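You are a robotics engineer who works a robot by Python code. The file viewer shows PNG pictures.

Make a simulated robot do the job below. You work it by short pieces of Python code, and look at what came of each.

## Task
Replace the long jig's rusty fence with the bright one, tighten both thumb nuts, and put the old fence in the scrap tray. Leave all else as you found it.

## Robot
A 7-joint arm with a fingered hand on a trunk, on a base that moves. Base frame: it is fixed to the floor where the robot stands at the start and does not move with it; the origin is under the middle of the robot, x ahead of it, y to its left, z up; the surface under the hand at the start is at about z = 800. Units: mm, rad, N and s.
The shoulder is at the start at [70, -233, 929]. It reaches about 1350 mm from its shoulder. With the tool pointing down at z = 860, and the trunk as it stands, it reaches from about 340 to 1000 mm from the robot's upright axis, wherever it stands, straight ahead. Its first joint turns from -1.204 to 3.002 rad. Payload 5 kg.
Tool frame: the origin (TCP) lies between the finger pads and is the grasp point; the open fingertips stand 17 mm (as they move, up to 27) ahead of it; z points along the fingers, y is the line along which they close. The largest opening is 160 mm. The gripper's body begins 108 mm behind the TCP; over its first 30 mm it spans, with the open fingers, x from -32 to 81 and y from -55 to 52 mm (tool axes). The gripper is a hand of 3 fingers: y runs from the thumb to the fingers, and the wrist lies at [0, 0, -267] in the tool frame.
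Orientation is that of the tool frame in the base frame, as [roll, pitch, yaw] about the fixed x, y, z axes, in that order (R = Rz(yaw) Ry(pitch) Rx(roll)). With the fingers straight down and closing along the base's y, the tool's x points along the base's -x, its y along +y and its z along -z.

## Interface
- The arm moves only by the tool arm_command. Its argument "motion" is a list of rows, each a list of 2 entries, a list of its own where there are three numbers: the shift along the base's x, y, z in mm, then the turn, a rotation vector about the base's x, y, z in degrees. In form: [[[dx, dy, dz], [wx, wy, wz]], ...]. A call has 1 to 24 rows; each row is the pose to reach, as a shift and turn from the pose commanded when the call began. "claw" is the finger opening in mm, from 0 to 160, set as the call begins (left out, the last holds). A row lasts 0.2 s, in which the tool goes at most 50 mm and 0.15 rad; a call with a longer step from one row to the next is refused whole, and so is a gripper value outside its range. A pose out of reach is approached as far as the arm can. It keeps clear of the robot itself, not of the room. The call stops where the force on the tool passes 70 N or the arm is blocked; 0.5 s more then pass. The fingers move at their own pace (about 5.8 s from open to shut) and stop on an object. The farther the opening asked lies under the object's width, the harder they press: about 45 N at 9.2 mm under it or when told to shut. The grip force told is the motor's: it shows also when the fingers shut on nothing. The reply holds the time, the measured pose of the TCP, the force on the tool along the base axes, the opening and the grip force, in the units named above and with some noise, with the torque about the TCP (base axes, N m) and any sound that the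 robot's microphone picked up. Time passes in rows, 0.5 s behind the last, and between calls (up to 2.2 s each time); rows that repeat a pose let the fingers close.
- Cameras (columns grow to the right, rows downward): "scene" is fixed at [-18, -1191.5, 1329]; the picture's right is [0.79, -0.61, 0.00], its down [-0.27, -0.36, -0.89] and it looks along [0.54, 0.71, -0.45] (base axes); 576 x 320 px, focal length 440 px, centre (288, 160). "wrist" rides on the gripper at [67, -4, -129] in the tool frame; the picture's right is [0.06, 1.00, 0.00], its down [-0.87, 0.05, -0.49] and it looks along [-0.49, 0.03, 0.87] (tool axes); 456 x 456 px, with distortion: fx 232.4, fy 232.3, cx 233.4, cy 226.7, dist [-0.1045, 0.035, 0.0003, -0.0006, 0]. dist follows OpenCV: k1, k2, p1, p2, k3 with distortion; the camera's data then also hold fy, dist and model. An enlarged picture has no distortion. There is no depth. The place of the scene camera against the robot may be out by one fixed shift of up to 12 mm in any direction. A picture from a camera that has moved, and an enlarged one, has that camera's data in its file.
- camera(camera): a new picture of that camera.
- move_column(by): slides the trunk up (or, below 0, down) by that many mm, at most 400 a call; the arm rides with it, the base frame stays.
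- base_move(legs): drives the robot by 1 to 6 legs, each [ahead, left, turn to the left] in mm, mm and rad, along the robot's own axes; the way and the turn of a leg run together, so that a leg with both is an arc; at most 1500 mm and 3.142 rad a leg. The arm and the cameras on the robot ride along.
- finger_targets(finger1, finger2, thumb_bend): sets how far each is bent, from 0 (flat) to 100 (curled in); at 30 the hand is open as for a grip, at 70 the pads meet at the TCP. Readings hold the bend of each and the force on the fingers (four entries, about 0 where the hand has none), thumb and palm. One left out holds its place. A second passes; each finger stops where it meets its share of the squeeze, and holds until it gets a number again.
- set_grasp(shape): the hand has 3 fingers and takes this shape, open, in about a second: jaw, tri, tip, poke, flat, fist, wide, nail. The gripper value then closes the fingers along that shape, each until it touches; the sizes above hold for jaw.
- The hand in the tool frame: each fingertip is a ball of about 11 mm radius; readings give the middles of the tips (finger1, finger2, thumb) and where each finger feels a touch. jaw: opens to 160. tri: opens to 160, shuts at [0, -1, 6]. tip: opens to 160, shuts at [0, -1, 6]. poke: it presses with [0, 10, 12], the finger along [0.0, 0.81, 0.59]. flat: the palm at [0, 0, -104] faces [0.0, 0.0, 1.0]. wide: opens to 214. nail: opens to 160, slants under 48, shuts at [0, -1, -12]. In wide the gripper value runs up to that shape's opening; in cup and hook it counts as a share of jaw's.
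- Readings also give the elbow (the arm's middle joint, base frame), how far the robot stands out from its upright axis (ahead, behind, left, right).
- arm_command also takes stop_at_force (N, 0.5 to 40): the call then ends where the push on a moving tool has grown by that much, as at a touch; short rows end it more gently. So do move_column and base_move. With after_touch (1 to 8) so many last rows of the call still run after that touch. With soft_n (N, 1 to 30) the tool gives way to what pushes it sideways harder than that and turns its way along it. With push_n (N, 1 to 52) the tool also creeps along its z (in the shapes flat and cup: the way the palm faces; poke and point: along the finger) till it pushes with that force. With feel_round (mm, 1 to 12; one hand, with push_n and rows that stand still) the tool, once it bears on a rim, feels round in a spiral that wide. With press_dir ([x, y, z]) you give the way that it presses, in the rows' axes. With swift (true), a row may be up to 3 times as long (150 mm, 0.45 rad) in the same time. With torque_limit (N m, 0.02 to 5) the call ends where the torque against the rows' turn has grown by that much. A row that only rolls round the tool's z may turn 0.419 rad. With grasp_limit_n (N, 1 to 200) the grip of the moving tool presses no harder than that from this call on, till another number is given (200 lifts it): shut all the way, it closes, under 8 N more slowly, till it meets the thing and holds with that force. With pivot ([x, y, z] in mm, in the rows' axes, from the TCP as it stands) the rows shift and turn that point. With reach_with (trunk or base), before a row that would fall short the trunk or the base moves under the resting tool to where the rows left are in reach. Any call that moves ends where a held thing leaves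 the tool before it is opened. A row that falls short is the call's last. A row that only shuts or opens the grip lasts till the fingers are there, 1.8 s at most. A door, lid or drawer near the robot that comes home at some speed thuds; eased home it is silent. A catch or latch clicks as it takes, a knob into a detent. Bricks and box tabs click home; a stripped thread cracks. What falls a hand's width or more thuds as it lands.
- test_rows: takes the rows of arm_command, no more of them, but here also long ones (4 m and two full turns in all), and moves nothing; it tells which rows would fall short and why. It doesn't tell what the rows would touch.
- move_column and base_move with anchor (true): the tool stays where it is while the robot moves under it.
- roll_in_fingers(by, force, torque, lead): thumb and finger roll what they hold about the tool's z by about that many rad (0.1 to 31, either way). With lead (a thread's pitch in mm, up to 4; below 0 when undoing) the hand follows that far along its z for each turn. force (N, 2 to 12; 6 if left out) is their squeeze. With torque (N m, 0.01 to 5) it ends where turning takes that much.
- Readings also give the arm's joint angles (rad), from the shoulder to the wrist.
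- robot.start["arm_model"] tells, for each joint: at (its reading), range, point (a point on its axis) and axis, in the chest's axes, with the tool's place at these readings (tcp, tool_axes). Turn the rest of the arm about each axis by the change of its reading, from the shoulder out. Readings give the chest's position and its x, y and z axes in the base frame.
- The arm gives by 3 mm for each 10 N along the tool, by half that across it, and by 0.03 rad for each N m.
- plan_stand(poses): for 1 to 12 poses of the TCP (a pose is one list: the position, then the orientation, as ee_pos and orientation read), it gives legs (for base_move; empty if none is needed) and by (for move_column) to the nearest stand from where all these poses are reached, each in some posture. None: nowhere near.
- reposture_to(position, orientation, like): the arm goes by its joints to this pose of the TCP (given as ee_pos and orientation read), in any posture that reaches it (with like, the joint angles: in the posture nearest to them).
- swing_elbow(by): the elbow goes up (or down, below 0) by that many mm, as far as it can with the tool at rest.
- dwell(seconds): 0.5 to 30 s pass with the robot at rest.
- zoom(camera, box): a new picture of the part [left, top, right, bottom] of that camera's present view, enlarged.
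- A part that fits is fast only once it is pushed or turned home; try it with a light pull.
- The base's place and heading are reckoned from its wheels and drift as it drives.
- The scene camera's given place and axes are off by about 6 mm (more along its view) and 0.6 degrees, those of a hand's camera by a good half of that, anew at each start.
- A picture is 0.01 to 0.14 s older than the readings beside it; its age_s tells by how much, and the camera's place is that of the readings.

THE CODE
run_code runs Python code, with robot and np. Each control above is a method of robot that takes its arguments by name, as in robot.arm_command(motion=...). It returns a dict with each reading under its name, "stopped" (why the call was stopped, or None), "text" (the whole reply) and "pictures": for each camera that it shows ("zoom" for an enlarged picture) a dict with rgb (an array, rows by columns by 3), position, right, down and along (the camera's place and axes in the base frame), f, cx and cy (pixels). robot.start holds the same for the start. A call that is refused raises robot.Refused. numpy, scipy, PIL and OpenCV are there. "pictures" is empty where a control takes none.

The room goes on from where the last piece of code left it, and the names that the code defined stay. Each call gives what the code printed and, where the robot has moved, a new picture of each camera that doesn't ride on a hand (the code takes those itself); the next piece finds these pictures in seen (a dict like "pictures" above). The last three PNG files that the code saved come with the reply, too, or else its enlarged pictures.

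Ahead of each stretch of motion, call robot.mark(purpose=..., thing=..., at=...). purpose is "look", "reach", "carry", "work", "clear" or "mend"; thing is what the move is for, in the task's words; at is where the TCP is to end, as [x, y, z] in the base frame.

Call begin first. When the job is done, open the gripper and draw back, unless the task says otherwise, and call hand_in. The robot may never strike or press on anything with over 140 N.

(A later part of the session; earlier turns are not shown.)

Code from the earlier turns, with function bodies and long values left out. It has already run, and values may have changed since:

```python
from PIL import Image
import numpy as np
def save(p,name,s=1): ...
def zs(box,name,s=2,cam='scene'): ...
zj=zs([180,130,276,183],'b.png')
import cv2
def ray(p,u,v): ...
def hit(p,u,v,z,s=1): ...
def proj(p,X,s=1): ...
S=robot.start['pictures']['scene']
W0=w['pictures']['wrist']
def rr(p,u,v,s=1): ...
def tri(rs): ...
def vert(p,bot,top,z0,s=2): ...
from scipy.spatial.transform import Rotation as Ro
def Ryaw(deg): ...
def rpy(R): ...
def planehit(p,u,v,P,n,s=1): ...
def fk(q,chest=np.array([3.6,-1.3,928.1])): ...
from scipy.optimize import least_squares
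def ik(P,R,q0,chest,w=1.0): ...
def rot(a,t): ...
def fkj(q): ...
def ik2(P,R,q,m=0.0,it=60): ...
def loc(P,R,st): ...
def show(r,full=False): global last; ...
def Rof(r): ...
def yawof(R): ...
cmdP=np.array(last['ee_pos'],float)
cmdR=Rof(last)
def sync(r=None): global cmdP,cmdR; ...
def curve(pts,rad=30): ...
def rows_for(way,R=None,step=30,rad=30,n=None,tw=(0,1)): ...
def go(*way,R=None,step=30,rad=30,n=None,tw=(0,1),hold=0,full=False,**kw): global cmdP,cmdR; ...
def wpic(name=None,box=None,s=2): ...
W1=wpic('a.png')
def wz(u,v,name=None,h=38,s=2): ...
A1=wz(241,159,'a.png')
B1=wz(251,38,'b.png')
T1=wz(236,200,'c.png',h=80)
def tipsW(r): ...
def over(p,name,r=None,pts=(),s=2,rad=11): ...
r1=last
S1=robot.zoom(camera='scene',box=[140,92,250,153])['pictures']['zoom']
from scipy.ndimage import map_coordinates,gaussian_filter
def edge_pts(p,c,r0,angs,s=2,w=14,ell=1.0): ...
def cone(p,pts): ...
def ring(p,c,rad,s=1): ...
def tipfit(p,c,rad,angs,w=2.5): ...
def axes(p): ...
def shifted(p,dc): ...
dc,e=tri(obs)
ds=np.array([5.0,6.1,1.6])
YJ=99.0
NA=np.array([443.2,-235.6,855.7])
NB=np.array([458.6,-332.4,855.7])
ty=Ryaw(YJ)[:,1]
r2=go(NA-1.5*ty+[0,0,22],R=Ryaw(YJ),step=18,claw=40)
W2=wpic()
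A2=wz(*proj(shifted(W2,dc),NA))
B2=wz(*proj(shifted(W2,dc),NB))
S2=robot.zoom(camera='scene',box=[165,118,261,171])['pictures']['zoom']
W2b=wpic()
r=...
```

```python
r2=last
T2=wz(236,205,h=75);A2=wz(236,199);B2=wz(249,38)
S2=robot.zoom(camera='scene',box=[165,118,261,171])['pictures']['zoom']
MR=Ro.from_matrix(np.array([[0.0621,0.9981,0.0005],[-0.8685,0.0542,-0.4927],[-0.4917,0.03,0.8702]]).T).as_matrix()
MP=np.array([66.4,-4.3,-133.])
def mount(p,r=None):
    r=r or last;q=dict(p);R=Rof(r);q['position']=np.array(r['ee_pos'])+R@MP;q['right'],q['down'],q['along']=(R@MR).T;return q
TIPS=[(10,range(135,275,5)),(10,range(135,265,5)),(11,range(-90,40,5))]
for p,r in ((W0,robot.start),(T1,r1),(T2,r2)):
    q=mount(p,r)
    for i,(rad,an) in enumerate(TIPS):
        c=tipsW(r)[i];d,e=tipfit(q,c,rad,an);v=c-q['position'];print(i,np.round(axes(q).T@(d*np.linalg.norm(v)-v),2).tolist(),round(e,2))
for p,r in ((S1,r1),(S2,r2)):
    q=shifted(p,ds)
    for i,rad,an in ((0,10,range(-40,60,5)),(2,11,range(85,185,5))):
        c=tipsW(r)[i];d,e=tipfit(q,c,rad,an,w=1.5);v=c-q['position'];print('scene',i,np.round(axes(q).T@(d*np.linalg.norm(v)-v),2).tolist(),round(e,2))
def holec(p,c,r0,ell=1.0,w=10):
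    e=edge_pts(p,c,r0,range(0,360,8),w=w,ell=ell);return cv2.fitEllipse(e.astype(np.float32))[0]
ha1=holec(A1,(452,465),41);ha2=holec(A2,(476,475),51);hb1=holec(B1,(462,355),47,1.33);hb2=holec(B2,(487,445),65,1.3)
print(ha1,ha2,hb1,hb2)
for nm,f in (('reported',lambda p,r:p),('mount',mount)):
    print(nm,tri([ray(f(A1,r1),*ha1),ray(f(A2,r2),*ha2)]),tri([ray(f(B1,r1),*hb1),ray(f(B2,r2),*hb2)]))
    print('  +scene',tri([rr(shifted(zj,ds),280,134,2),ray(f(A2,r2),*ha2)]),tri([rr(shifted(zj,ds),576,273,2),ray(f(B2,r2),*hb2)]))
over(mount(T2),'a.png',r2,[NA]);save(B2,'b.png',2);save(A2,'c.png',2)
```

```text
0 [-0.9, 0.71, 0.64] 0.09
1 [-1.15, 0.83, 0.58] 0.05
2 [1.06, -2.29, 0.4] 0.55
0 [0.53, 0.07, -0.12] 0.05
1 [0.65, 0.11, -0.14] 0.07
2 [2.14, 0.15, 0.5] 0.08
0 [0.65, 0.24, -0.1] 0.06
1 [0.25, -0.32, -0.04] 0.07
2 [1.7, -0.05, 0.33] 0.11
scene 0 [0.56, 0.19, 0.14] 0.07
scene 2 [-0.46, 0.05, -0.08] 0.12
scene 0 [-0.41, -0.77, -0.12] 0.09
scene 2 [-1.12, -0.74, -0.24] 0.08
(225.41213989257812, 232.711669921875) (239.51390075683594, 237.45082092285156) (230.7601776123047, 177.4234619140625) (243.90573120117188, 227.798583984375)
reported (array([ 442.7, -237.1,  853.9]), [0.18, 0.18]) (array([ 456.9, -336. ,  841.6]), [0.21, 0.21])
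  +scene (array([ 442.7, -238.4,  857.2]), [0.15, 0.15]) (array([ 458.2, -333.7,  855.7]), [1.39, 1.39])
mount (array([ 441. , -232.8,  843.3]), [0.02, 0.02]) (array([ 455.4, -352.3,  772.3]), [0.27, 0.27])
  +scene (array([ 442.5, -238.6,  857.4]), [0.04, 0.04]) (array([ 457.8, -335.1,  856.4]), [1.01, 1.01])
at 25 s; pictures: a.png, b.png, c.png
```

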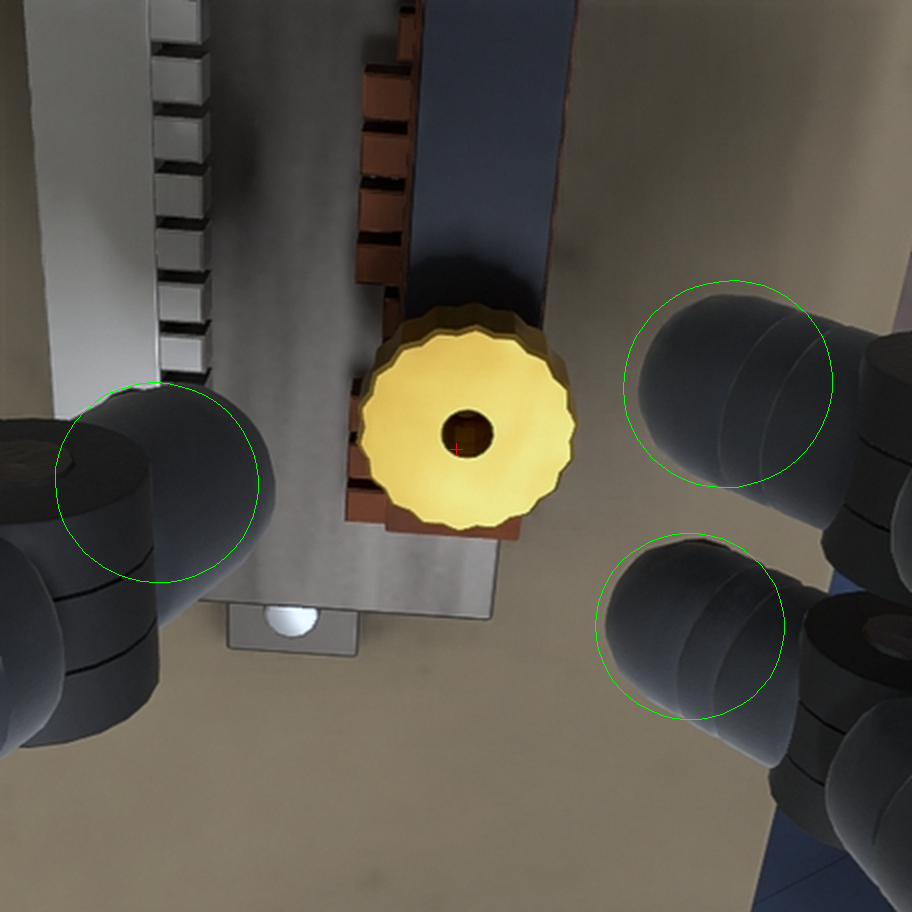

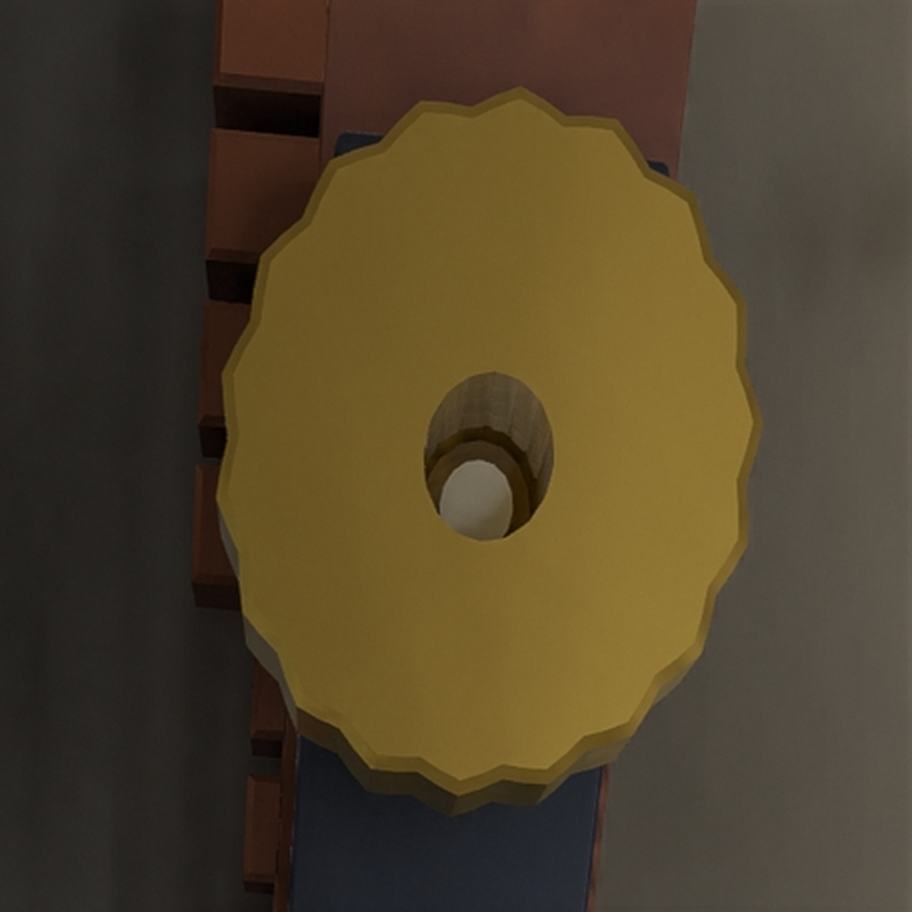

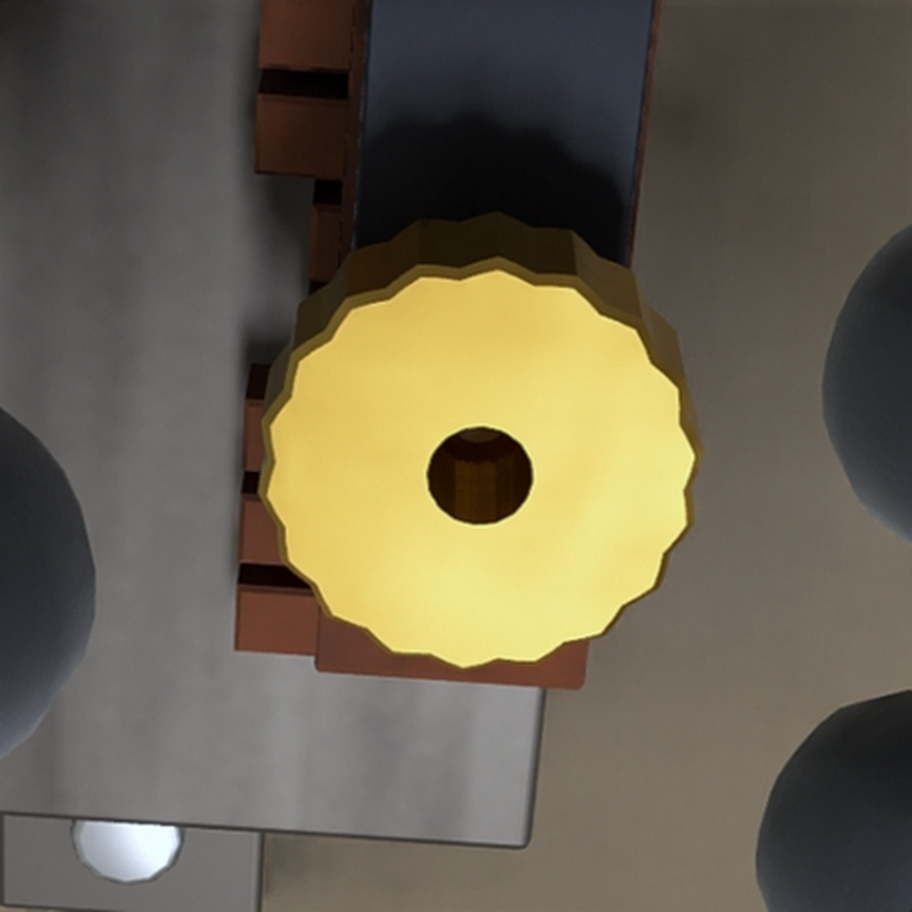

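```python
MP=np.array([66.4,-5.2,-132.5]);M0=np.array([67.,-4.,-129.]);ds=np.array([5.6,6.0,1.6])
def HP(p=None):
    p=p or wpic();R=Ro.from_matrix(axes(p)@MR.T).as_matrix();return np.array(p['position'])-R@M0,R
def cam(p):
    P,R=HP(p);q=dict(p);q['position']=P+R@MP;return q
def sz(X,name=None,w=96):
    u,v=proj(shifted(S,ds),X);h=w*320/576
    p=robot.zoom(camera='scene',box=[int(u-w/2),int(v-h/2),int(u-w/2)+w,int(v-h/2)+int(h)])['pictures']['zoom']
    if name: save(p,name,2)
    return shifted(p,ds)
def wat(X,name=None,h=38):
    return cam(wz(*proj(cam(wpic()),X),name=name,h=h))
def hsync():
    global cmdP,cmdR
    cmdP,cmdR=HP()
def hp():
    P,R=HP();print('hand',P,'yaw',round(yawof(R),2),'tilt',np.round(np.degrees(R[:2,2]),2).tolist());return P,R
ZJ=shifted(zj,ds)
NA,e=tri([rr(ZJ,280,134,2),ray(cam(A2),*ha2)]);print(NA,e)
NB=hit(cam(B2),*hb2,NA[2]);print(NB,tri([rr(ZJ,576,273,2),ray(cam(B2),*hb2)]),np.linalg.norm(NA-NB))
print(hit(cam(A1),*ha1,NA[2]),hit(cam(B1),*hb1,NA[2]))
hp();hsync()
r=go(NA-1.5*ty+[0,0,0.3],R=Ryaw(YJ),step=8);hp()
SA0=sz(NA,'a.png');
robot.mark(purpose='work',thing='left thumb nut: undo',at=(NA+[0,0,7]).tolist())
r=robot.roll_in_fingers(by=-6.28,force=10,lead=-1.0);show(r,True);hp()
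SA1=sz(NA,'b.png');WA=wat(NA,'c.png',h=60)
```

```text
[ 443.8 -236.2  856.4] [0.44, 0.44]
[ 458.  -332.9  856.4] (array([ 459.1, -333.7,  855.5]), [1.25, 1.25]) 97.7008920853068
[ 443.9 -236.1  856.4] [ 458.4 -332.6  856.4]
hand [ 445.4 -235.2  880.1] yaw 99.11 tilt [0.3, 0.11]
t 26.4 pos [445.2, -235.6, 854.6] rpy [-3.141, 0.001, -1.415] F [-0.1, 0.6, 0.2] T [0.0, 0.03, 0.01] gap 39.1 gf 0.1 stop None
hand [ 445.2 -235.9  855.7] yaw 98.93 tilt [0.06, -0.07]
clock: 42.9
ee_pos: [416.4, -229.0, 856.9]
orientation: [3.127, 0.012, -0.749]
force: [-2.9, -2.5, -1.3]
mean force: [-2.54, -1.49, -0.06]
ft_torque: [-0.01, 0.0, -0.09]
finger_gap: 0.1
gripper_force: 21.9
shape: tip
bend: [71.0, 72.0, 72.0]
finger forces: [0.0, 0.0, 0.0, 0.0, 0.0, 0.0]
fingertips: [[14.8, 8.6, 6.8], [-15.2, 6.1, 5.0], [0.7, -2.1, 1.9]]
joint angles: [1.288, 1.429, -1.963, 2.136, -1.019, -0.375, -1.784]
elbow: [171.5, -487.2, 1442.6]
trunk travel left (down, up): [-879.0, 61.0]
robot x, y, heading: [5.7, 298.7, -0.002]
stands out: [517.0, 280.0, 280.0, 881.0]
chest position: [5.8, 287.6, 1489.2]
chest axes: [[1.0, -0.0053, -0.002], [0.0053, 1.0, 0.0063], [0.0019, -0.0063, 1.0]]
fingers rolled: -1.326
strokes: 2
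stopped: the grip shut on nothing
hand [ 416.2 -227.9  858. ] yaw 136.99 tilt [-0.99, -0.43]
at 43 s; pictures: scene, a.png, b.png, c.png
```

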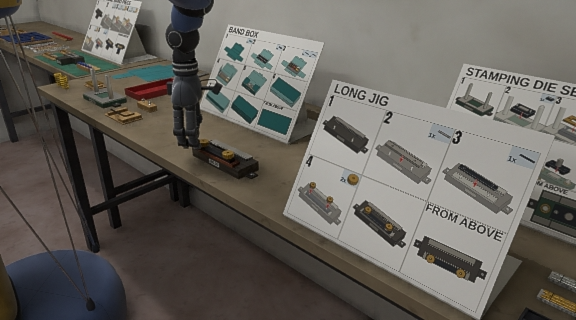

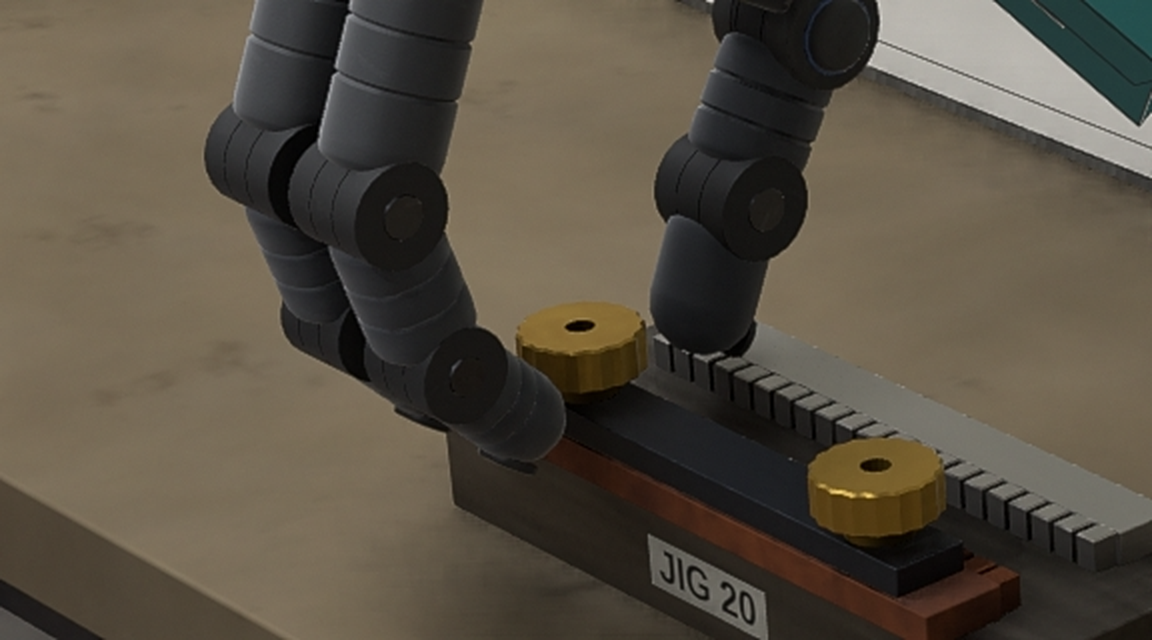

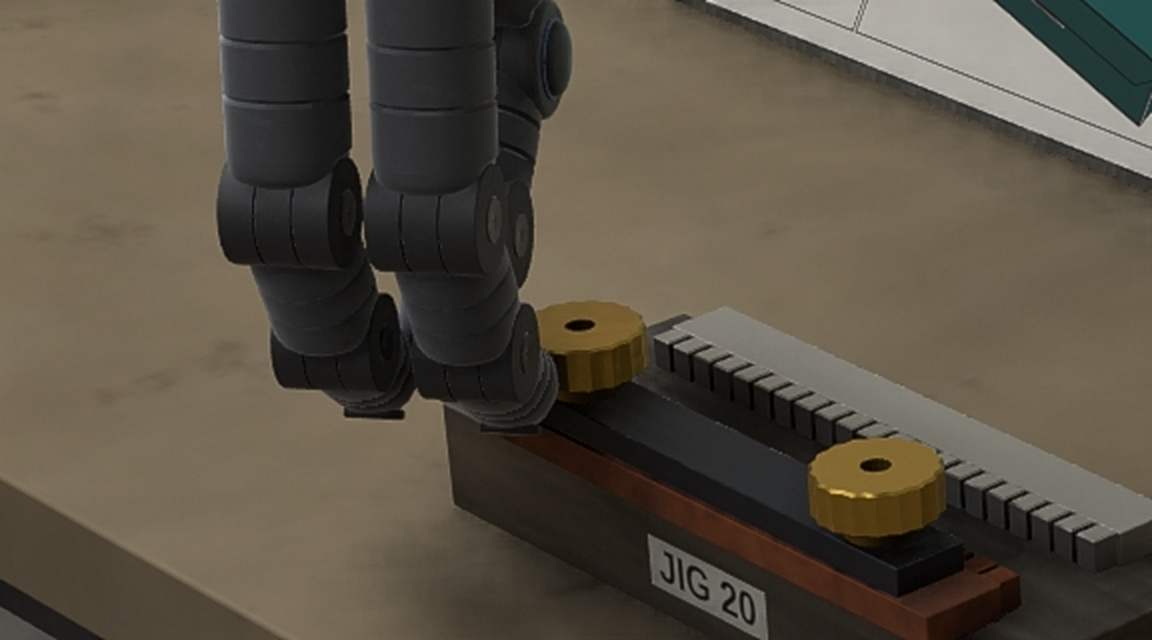

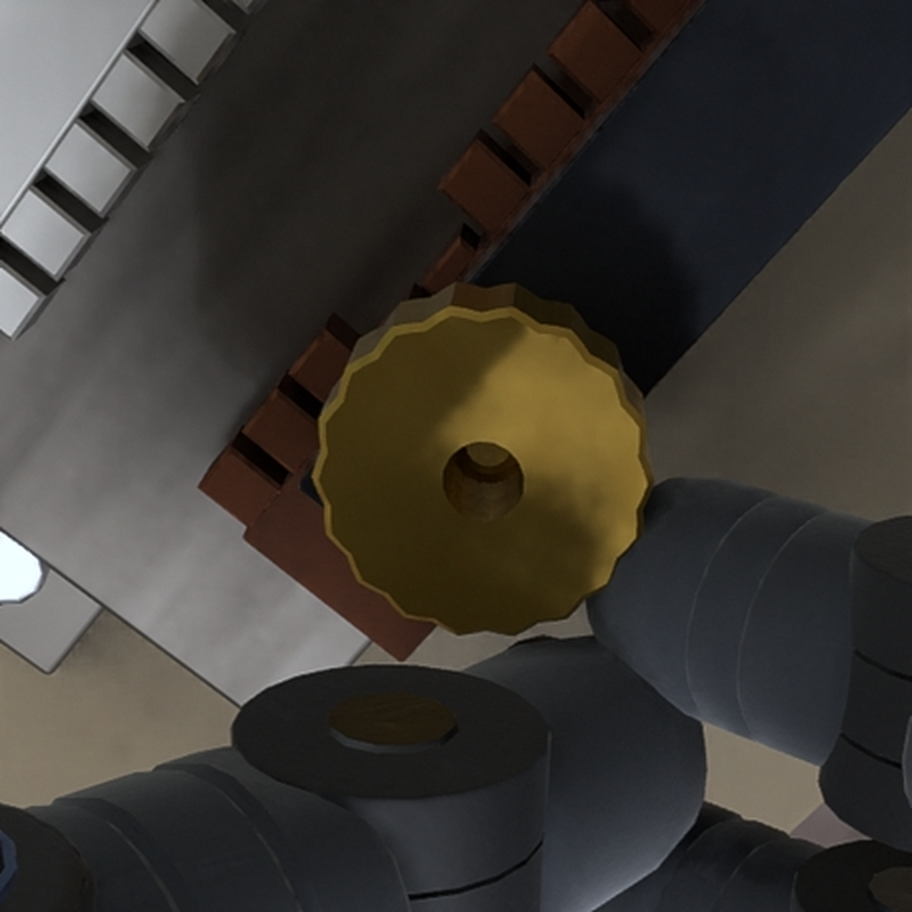

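```python
def crop(p,box,name,k=8):
    im=Image.fromarray(np.asarray(p['rgb']).astype(np.uint8)).crop(box);im.resize((im.width*k,im.height*k),Image.BICUBIC).point(lambda v:min(255,int(255*(v/255)**0.6))).save(name)
crop(SA0,(180,140,390,250),'a.png',6)
crop(SA0,(390,205,520,320),'b.png',8)
crop(S1,(190,80,400,170),'c.png',6)
```

```text
at 43 s; pictures: a.png, b.png, c.png
```

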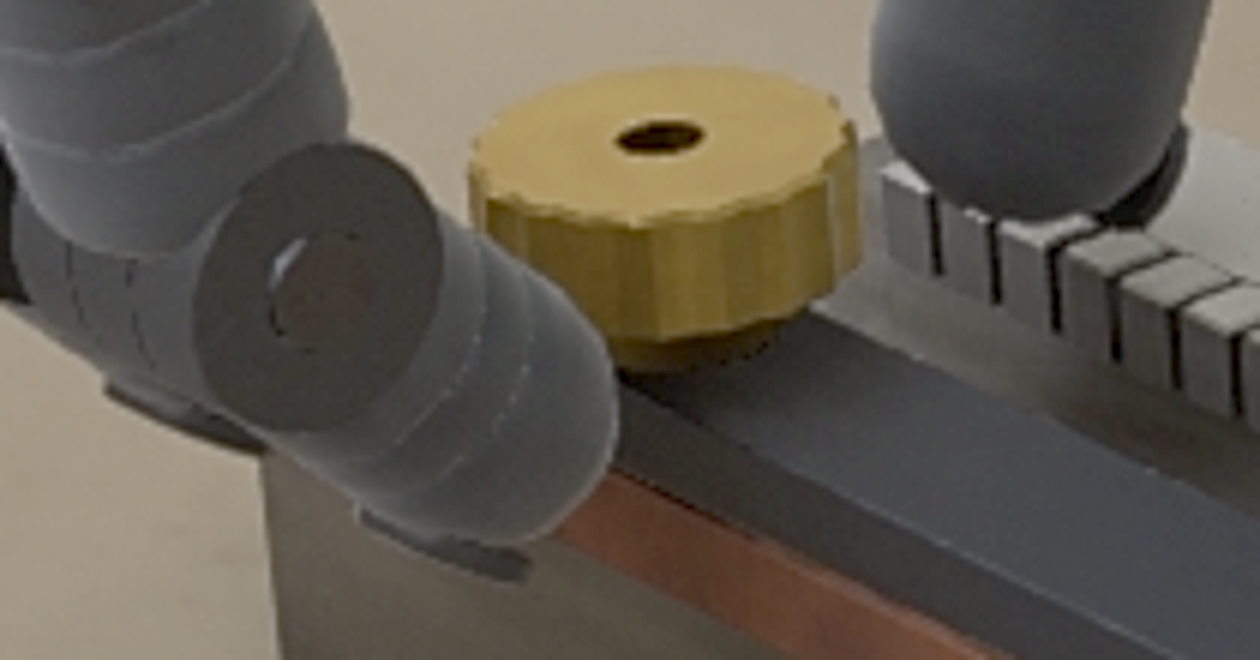

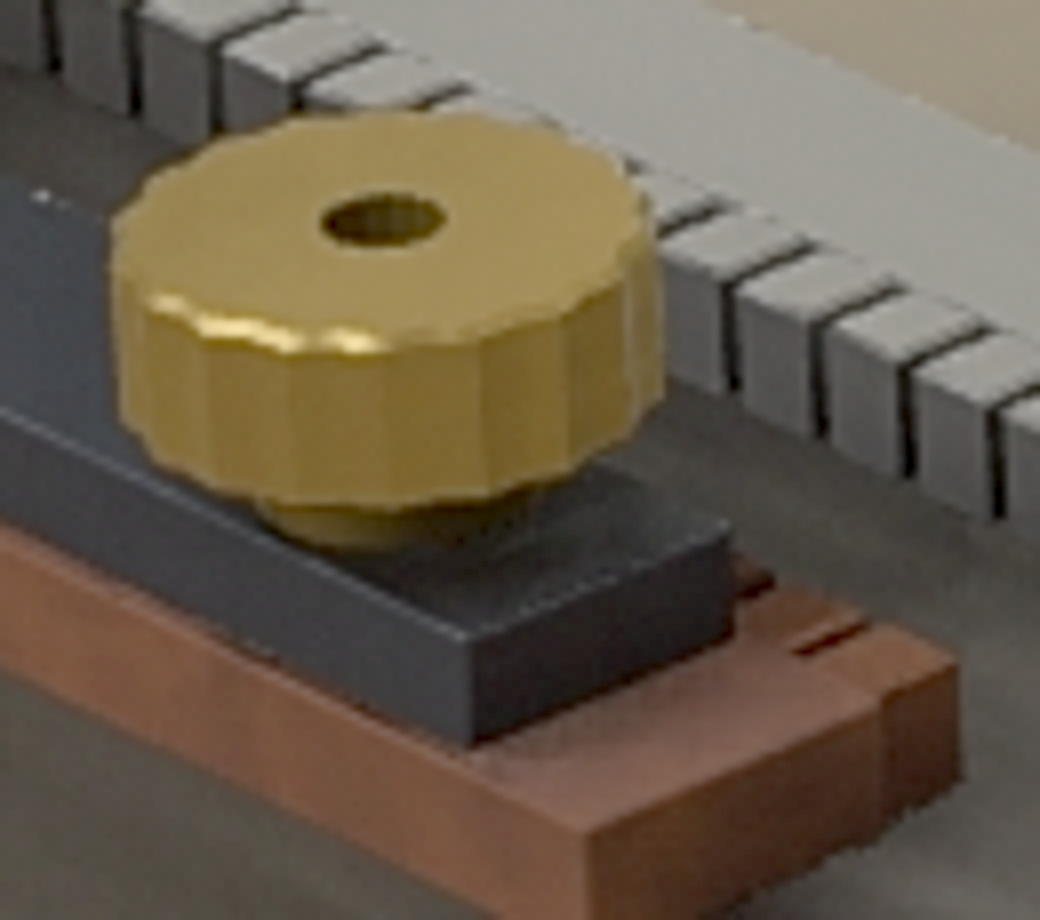

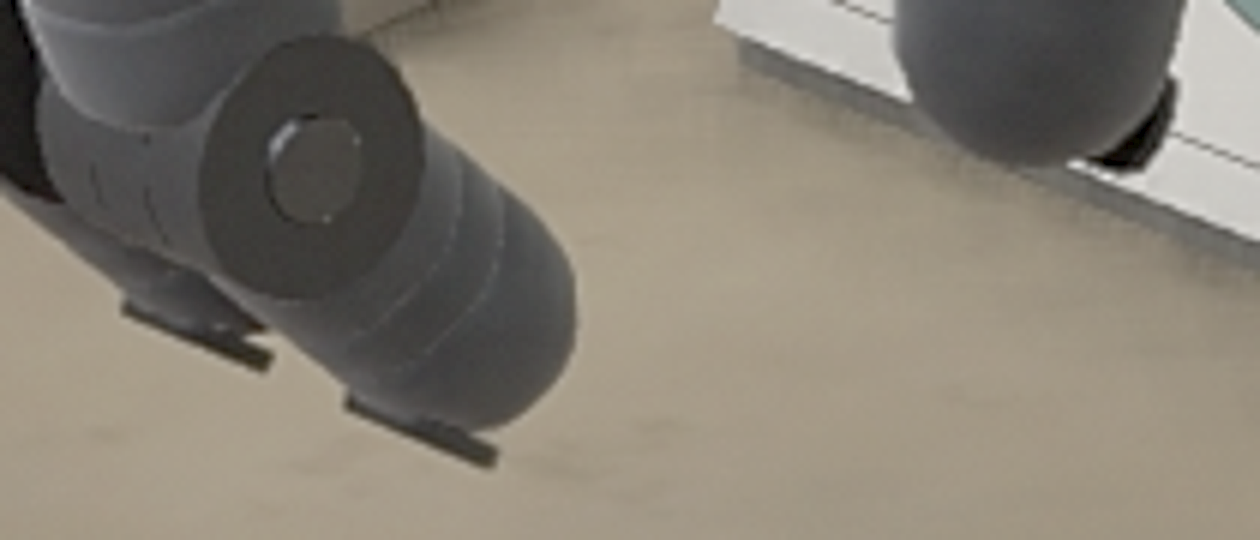

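```python
Ph=np.array([445.2,-235.9,855.7]);Rh=Ryaw(98.93)
X=planehit(SA0,180+(527+.5)/6-.5,140+(583+.5)/6-.5,Ph+Rh[:,0]*21.1,Rh[:,0]);print('nail tip in tool',Rh.T@(X-Ph))
P0,R0_=HP();WA_=WA
print('nut A from this view',hit(WA,483,481,856.4,2))
robot.mark(purpose='mend',thing='left thumb nut: centre the fingers again',at=(NA+[1.5,1.5,4.8]).tolist())
hsync()
Y1=120
tgt=NA-2.3*Ryaw(Y1)[:,1]+[0,0,4.8]
rows,P,R=rows_for([cmdP+[-1,1,3],tgt],Ryaw(Y1),n=8,rad=2,tw=(0.3,1))
rows=[[[0,0,0],[0,0,0]]]*4+rows
r=robot.arm_command(motion=rows,claw=40,grasp_limit_n=15);show(r);hp();print(r['fingertips'],r['joint angles'])
WA=wat(NA,'a.png',h=60);over(WA,'a.png',None,[NA]);SA=sz(NA,'b.png')
```

```text
nail tip in tool [21.1 30.  17.9]
nut A from this view [ 442.  -236.7  856.4]
t 46.8 pos [447.4, -233.9, 860.0] rpy [3.139, -0.001, -1.05] F [-0.3, 0.2, 0.3] T [0.01, 0.01, -0.01] gap 41.7 gf 0.1 stop None
hand [ 446.9 -232.1  861.1] yaw 119.78 tilt [-0.11, -0.05]
[[15.0, 31.0, 6.5], [-14.4, 31.6, 6.3], [0.1, -32.2, 5.2]] [1.281, 1.41, -1.922, 2.094, -1.026, -0.349, -1.499]
at 47 s; pictures: scene, a.png, b.png
```

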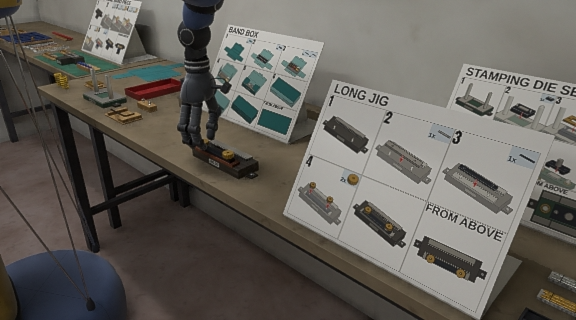

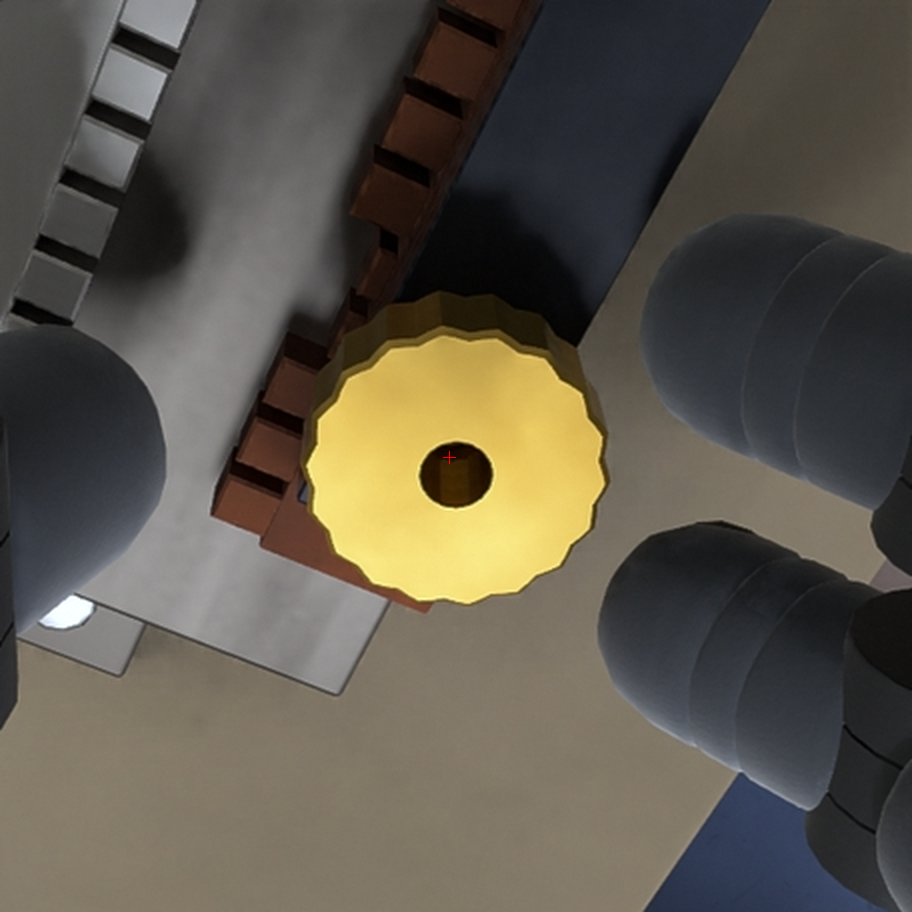

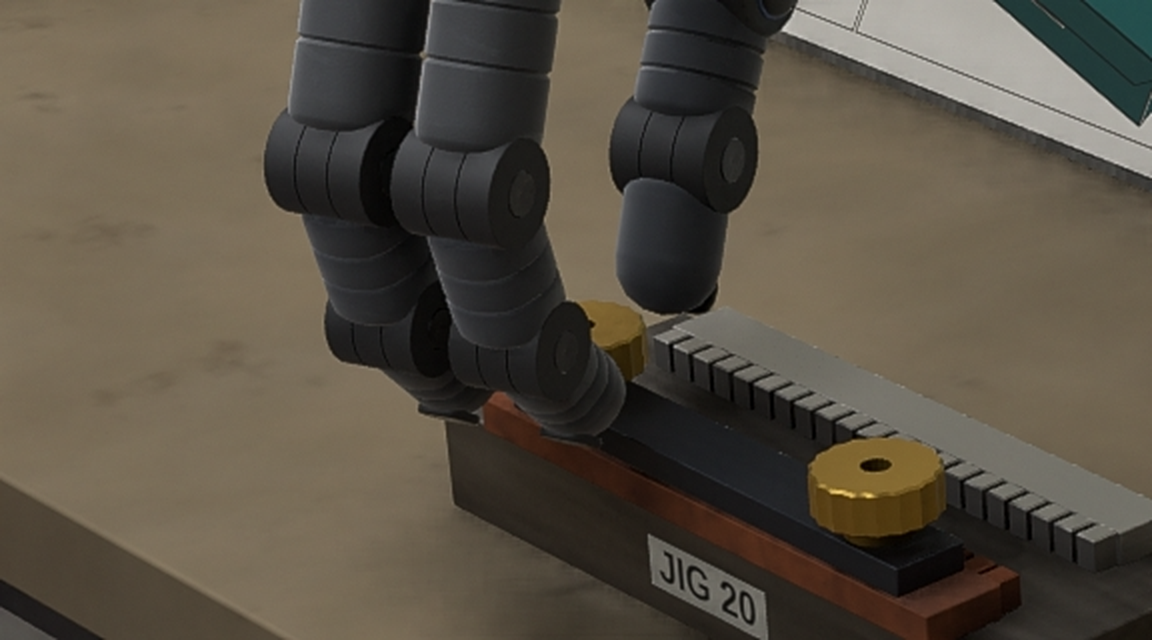

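```python
from scipy import ndimage as ndi
def goldness(p):
    im=np.asarray(p['rgb']).astype(float);r_,g,b=im[...,0],im[...,1],im[...,2]
    return (g-b-0.9*np.maximum(0,r_-1.3*g))/(g+12)
def toolcam(p):
    q=dict(p);q['position']=MP.copy();q['right'],q['down'],q['along']=MR.T;return q
def nut_outline(p,C,angs,w=2.5,R_=12.8):
    # p: camera (world), C: guess of top centre. returns rays of silhouette on far side
    G=gaussian_filter(goldness(p),0.8);f=C-p['position'];a0=np.arctan2(f[1],f[0]);pts=[]
    for t in a0+np.radians(list(angs)):
        rs=np.arange(R_-w,R_+w,0.04);X=C+np.outer(rs,[np.cos(t),np.sin(t),0])
        d=(X-p['position'])@axes(p);u=p['cx']+p['f']*d[:,0]/d[:,2];v=p['cy']+p['f']*d[:,1]/d[:,2]
        pr=map_coordinates(G,[v,u],order=3);g=-np.gradient(pr);i=np.argmax(g)
        if 3<i<len(rs)-4 and pr[max(0,i-10)]>0.33 and pr[max(0,i-10)]-pr[min(len(rs)-1,i+10)]>0.15: pts.append(X[i,:2])
    return np.array(pts)
def circ(pts,c0):
    s=least_squares(lambda x:np.linalg.norm(pts-x[:2],axis=1)-x[2],[c0[0],c0[1],12.8],loss='soft_l1',f_scale=0.3);return s.x
for nm,p,C in (('A1',cam(A1),NA),('A2',cam(A2),NA),('B1',cam(B1),NB),('B2',cam(B2),NB),('off',WA_,np.array([442,-236.7,856.4])),('now',WA,hit(WA,456,474,856.4,2))):
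    pts=nut_outline(p,C-[0,0,.4],range(-100,101,1));print(nm,len(pts),np.round(circ(pts,C),2).tolist(),C,'h',round(p['position'][2]-856,1))
```

```text
A1 198 [443.95, -236.09, 13.35] [ 443.8 -236.2  856.4] h 212.3
A2 199 [443.52, -235.99, 13.4] [ 443.8 -236.2  856.4] h 156.6
B1 199 [458.48, -332.48, 13.41] [ 458.  -332.9  856.4] h 212.3
B2 200 [458.01, -332.76, 13.43] [ 458.  -332.9  856.4] h 156.6
off 201 [442.24, -236.78, 13.52] [ 442.  -236.7  856.4] h 133.9
now 198 [442.47, -235.07, 13.34] [ 442.5 -235.2  856.4] h 137.6
at 47 s; pictures: none, as the robot has not moved
```

```python
MP=np.array([68.1,-5.3,-136.1]);RM=13.71
def nut_find(C,name=None,h=55):
    C=np.array(C,float);p=wat(C,h=h)
    for it,w_ in enumerate((4.5,2.5,1.5,1.5)):
        pts=nut_outline(p,C-[0,0,.4],range(-100,101,1),w=w_,R_=RM);x=circ(pts,C)
        X=np.array([x[0],x[1],C[2]-.4])
        if it>0: X=p['position']+(X-p['position'])*RM/x[2]
        C=X+[0,0,.4]
    P=p['position']-axes(p)@MR.T@MP;R=axes(p)@MR.T
    print('nut',C,'in tool',np.round(R.T@(C-P),2).tolist(),'n',len(pts),'sd',round(float(np.std(np.linalg.norm(pts-x[:2],axis=1))),2))
    if name: over(p,name,None,[C]+[C+RM*np.array([np.cos(t),np.sin(t),-.03]) for t in np.arange(0,6.28,.52)])
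    return C
C=nut_find(NA,'a.png')
def spinrows(deg,shift=(0,0,0),c=None,vmax=22.0):
    n=int(np.ceil(abs(deg)/vmax))+1;v=np.ones(n);v[0]=v[-1]=.5;f=np.cumsum(v)/v.sum()
    rows=[]
    for x in f:
        d=np.array(shift,float)*x
        if c is not None: d=d+np.array(c)-rot([0,0,1],np.radians(deg*x))@np.array(c)
        rows.append([d.tolist(),[0,0,float(deg*x)]])
    return rows
print(robot.test_rows(motion=spinrows(-235))['text'])
print(robot.test_rows(motion=spinrows(70))['text'])
```

```text
nut [ 442.1 -234.9  855.9] in tool [0.06, 5.52, 5.24] n 201 sd 0.2
every row is in reach
fingertips at the last pose, as now bent (base frame): [[483.0, -233.0, 854.0], [470.0, -260.0, 854.0], [419.0, -220.0, 855.0]]
every row is in reach
fingertips at the last pose, as now bent (base frame): [[468.0, -261.0, 854.0], [439.0, -267.0, 854.0], [443.0, -202.0, 855.0]]
at 47 s; pictures: scene, a.png
```

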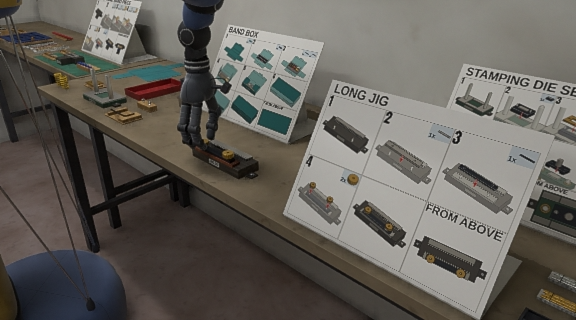

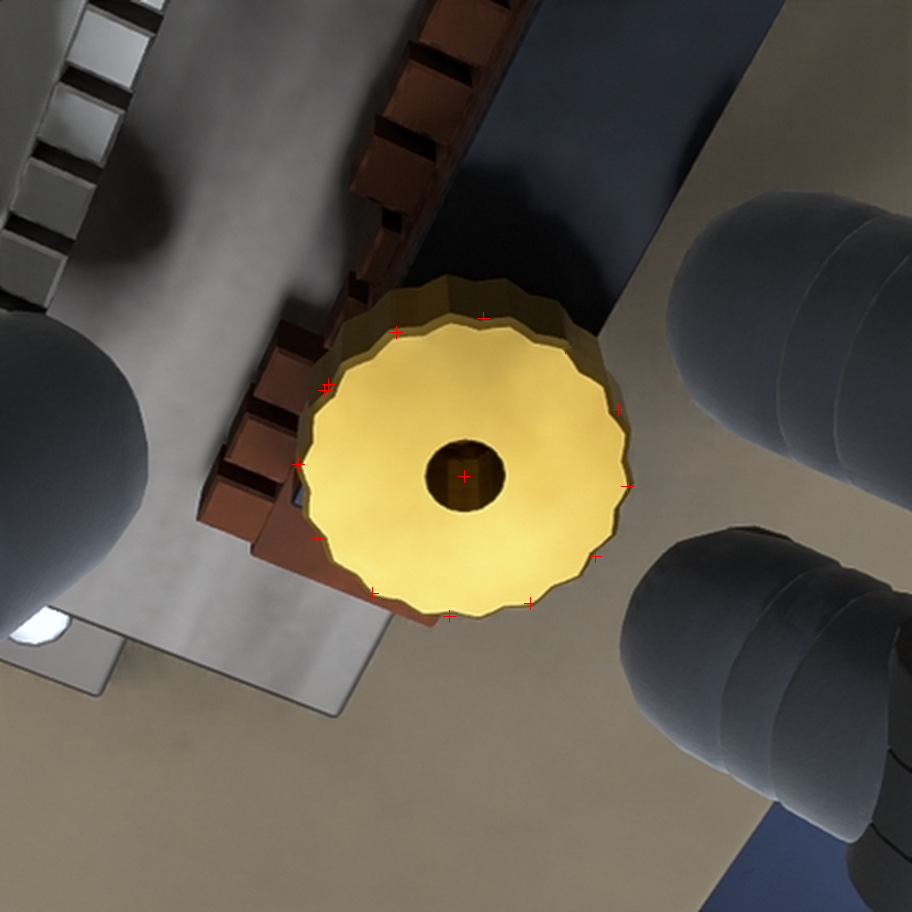

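```python
P,R=HP();YS=-115;CY=2.7
sh=C-CY*Ryaw(YS)[:,1]-P;sh[2]=0;print(sh)
robot.mark(purpose='work',thing='left thumb nut: undo',at=(NA+[0,0,10]).tolist())
try:
    r=robot.arm_command(motion=spinrows(YS-yawof(R),sh));show(r);hp();print(r['joint angles'])
    C=nut_find(NA,'a.png');sz(NA,'b.png')
except robot.Refused as ex: print('refused',ex)
```

```text
[-7.2 -1.7  0. ]
t 49.6 pos [440.3, -234.7, 859.7] rpy [-3.139, -0.002, 1.137] F [-0.2, 0.8, -0.1] T [-0.01, 0.0, 0.03] gap 41.7 gf 0.0 stop None
hand [ 441.1 -234.4  861.6] yaw -114.94 tilt [-0.19, 0.31]
[1.203, 1.426, -1.84, 2.1, -1.03, -0.353, 2.583]
nut [ 443.6 -236.   857.8] in tool [-0.43, 2.94, 3.81] n 201 sd 0.2
at 50 s; pictures: scene, a.png, b.png
```

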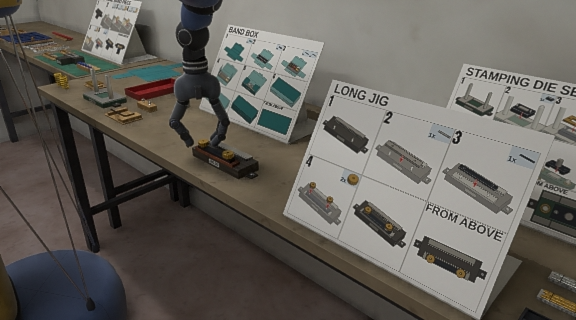

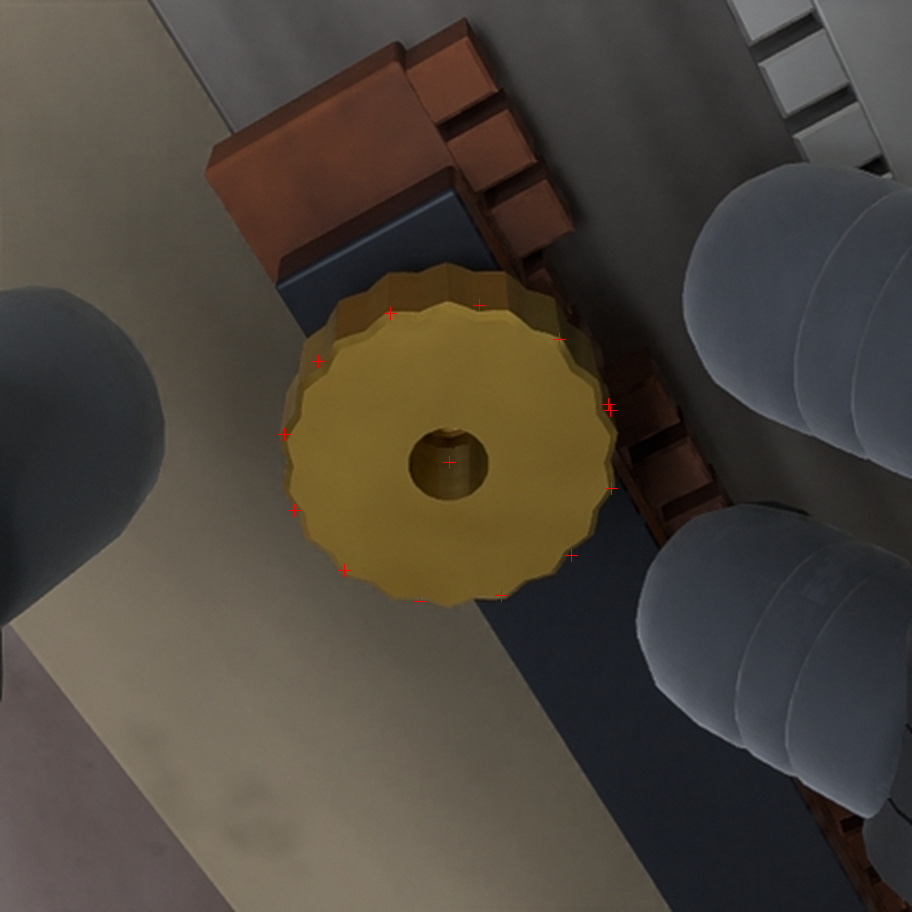

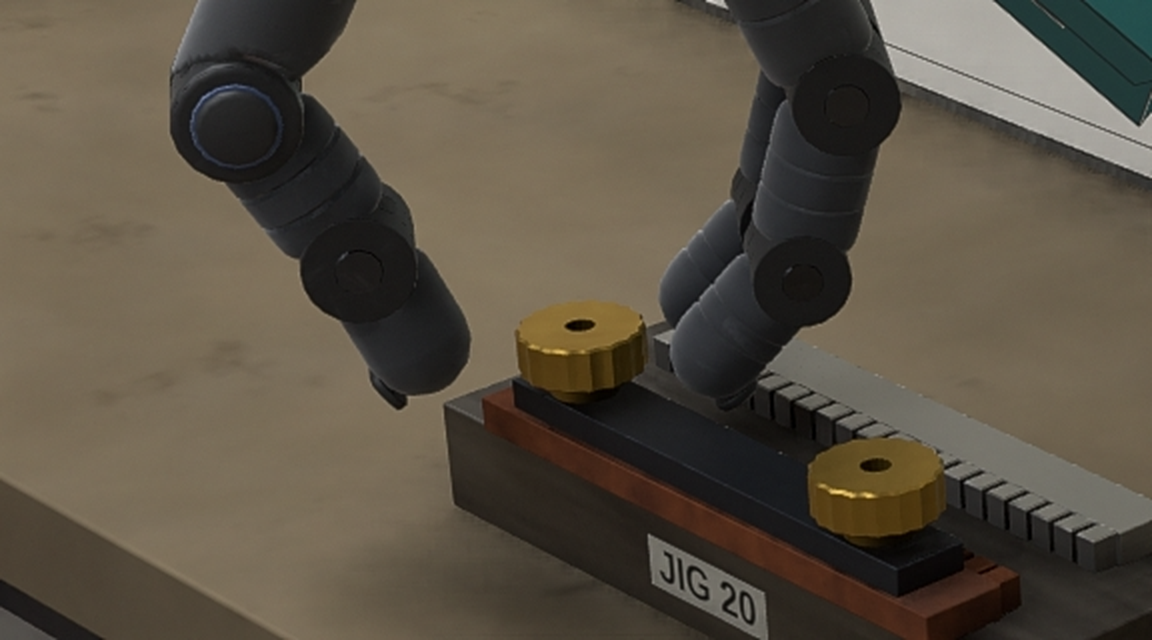

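```python
Z=[[0,0,0],[0,0,0]]
def extra(r):
    skip=('clock','ee_pos','orientation','force:','ft_torque','finger_gap','gripper_force','shape','elbow','trunk','robot x','stands','chest','joint angles','joints allow')
    print('   ',' | '.join(l for l in r['text'].split('\n') if not l.startswith(skip)))
SAref=sz(NA)
r=robot.arm_command(motion=[Z]*3,claw=0,grasp_limit_n=15);show(r);extra(r);hp()
C=nut_find(C,'a.png');sz(NA,'b.png')
```

```text
t 51.9 pos [440.6, -234.7, 859.5] rpy [-3.137, -0.002, 1.142] F [1.0, -1.2, -0.9] T [-0.03, -0.07, 0.0] gap 17.7 gf 13.9 stop None
    mean force: [0.84, -0.04, 0.19] | bend: [66.0, 66.0, 65.0] | finger forces: [5.4, 6.4, 0.0, 0.0, 9.7, 0.1] | fingertips: [[15.3, 17.7, 5.8], [-15.9, 18.6, 5.9], [-0.1, -19.6, 4.1]] | touch: [[9.4, 11.3, 5.5], [-11.2, 13.0, 6.9], [-0.3, -11.2, 4.3]]
hand [ 441.3 -234.3  859.9] yaw -114.51 tilt [-0.02, 0.36]
nut [ 443.4 -235.7  856.3] in tool [-0.41, 2.53, 3.57] n 167 sd 0.41
at 52 s; pictures: scene, a.png, b.png
```

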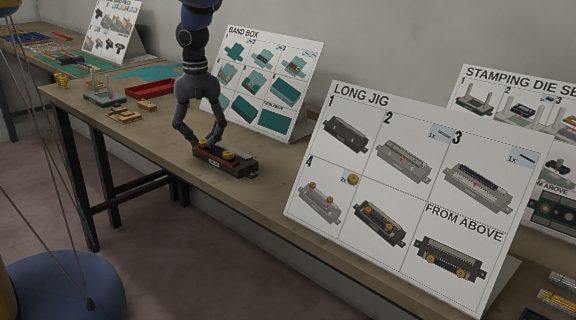

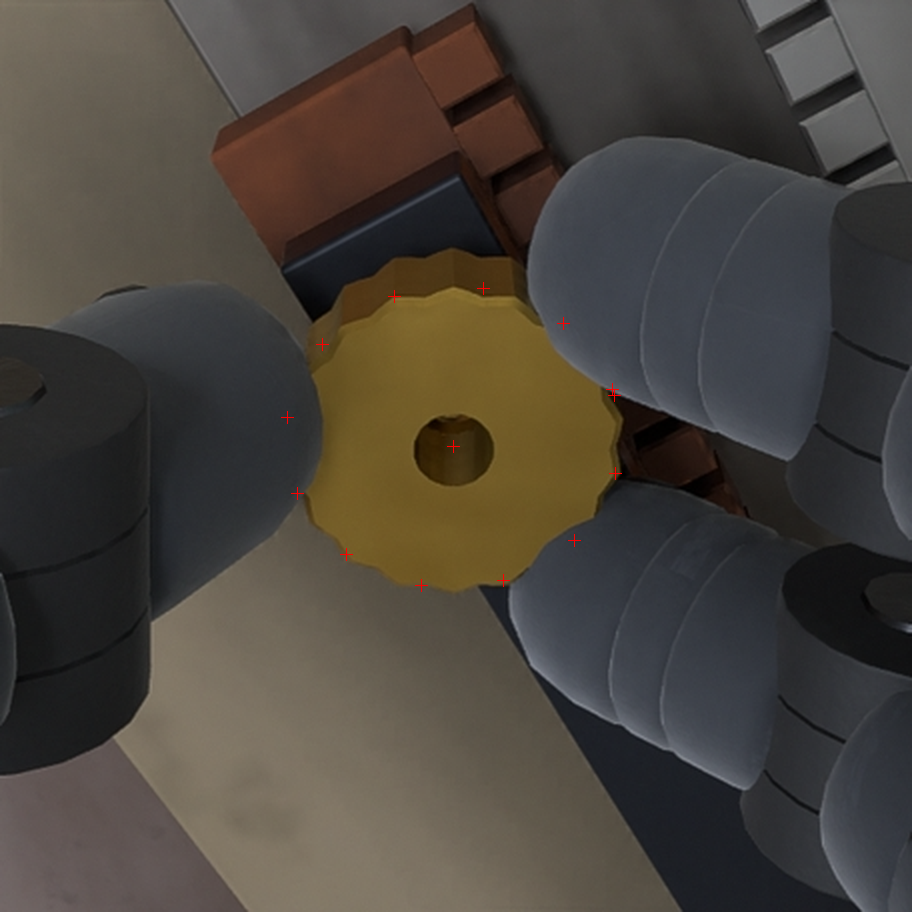

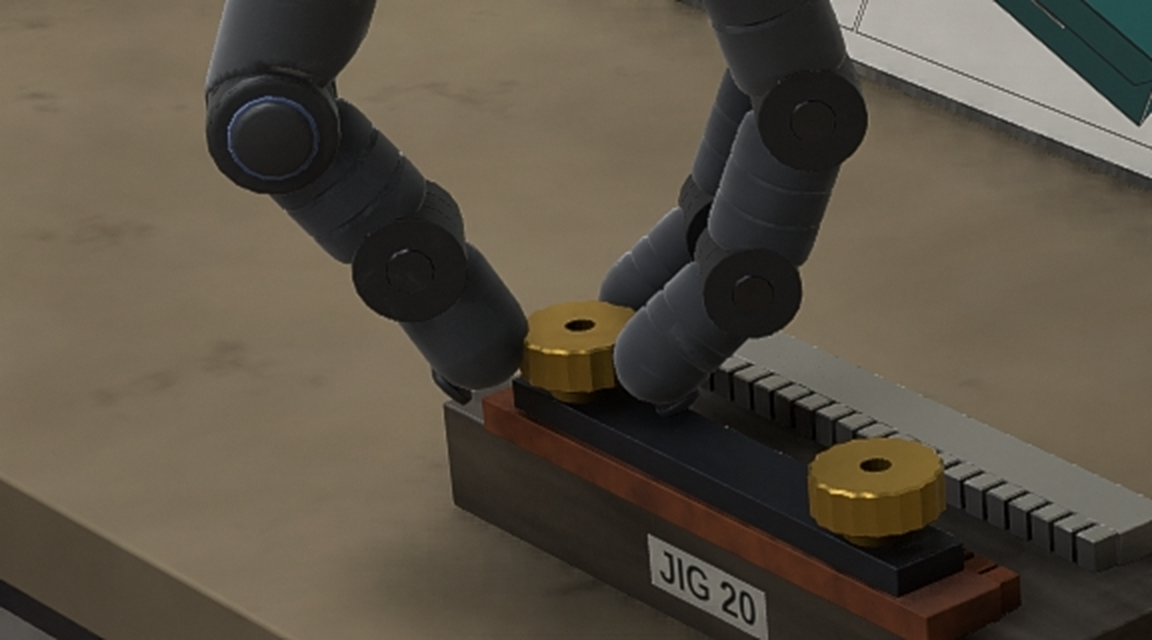

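```python
CT=np.array([-0.4,2.6,0])
def stroke(deg,dz,tl=0.45,vmax=22.0,**kw):
    R=Rof(last);c=R@CT;c[2]=0
    rows=spinrows(deg,(0,0,dz),c,vmax)
    if tl: kw['torque_limit']=tl
    r=robot.arm_command(motion=rows,**kw);show(r);extra(r);return r
def scene_hole(p,X):
    u,v=proj(p,X);im=np.asarray(p['rgb']).astype(float)
    x0,y0=int(u)-13,int(v)-8;a=im[y0:y0+17,x0:x0+27,0]
    m=a<(a.min()+np.median(a))/2;lab,n=ndi.label(m);best=None
    for k in range(1,n+1):
        yy,xx=np.nonzero(lab==k)
        if len(yy)<25 or xx.min()==0 or xx.max()==26: continue
        mm=ndi.binary_dilation(lab==k);w_=np.clip(np.median(a)-a,0,None)*mm;cy_,cx_=ndi.center_of_mass(w_);best=(x0+cx_,y0+cy_)
    if best is None: return None
    return tri([(np.array([X[0],X[1],0.]),np.array([0,0,1.])),ray(p,*best)])[0][2]
print(scene_hole(SA0,NA),scene_hole(SAref,NA),scene_hole(SA0,NB))
r=stroke(300,0.8);hp()
C=nut_find(C,'a.png');p=sz(NA,'b.png');print(scene_hole(p,NA+[0,0,1]))
```

```text
856.3872087761148 856.5465134145251 None
t 55.5 pos [443.7, -233.6, 861.4] rpy [-3.138, -0.002, 0.097] F [2.7, -2.5, -0.2] T [-0.06, 0.03, -0.01] gap 17.4 gf 15.0 stop None
    bend: [67.0, 66.0, 65.0] | finger forces: [7.2, 9.7, 0.0, 0.0, 11.5, 0.0] | fingertips: [[15.4, 16.8, 5.4], [-15.5, 18.6, 6.5], [-0.1, -19.6, 4.1]] | touch: [[9.2, 12.0, 6.1], [-11.4, 11.6, 6.3], [-0.6, -11.3, 4.0]]
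hand [ 443.4 -234.4  861.1] yaw -174.56 tilt [0.19, 0.13]
nut [ 442.9 -237.   857. ] in tool [-0.81, 2.56, 4.02] n 156 sd 0.33
None
at 55 s; pictures: scene, a.png, b.png
```

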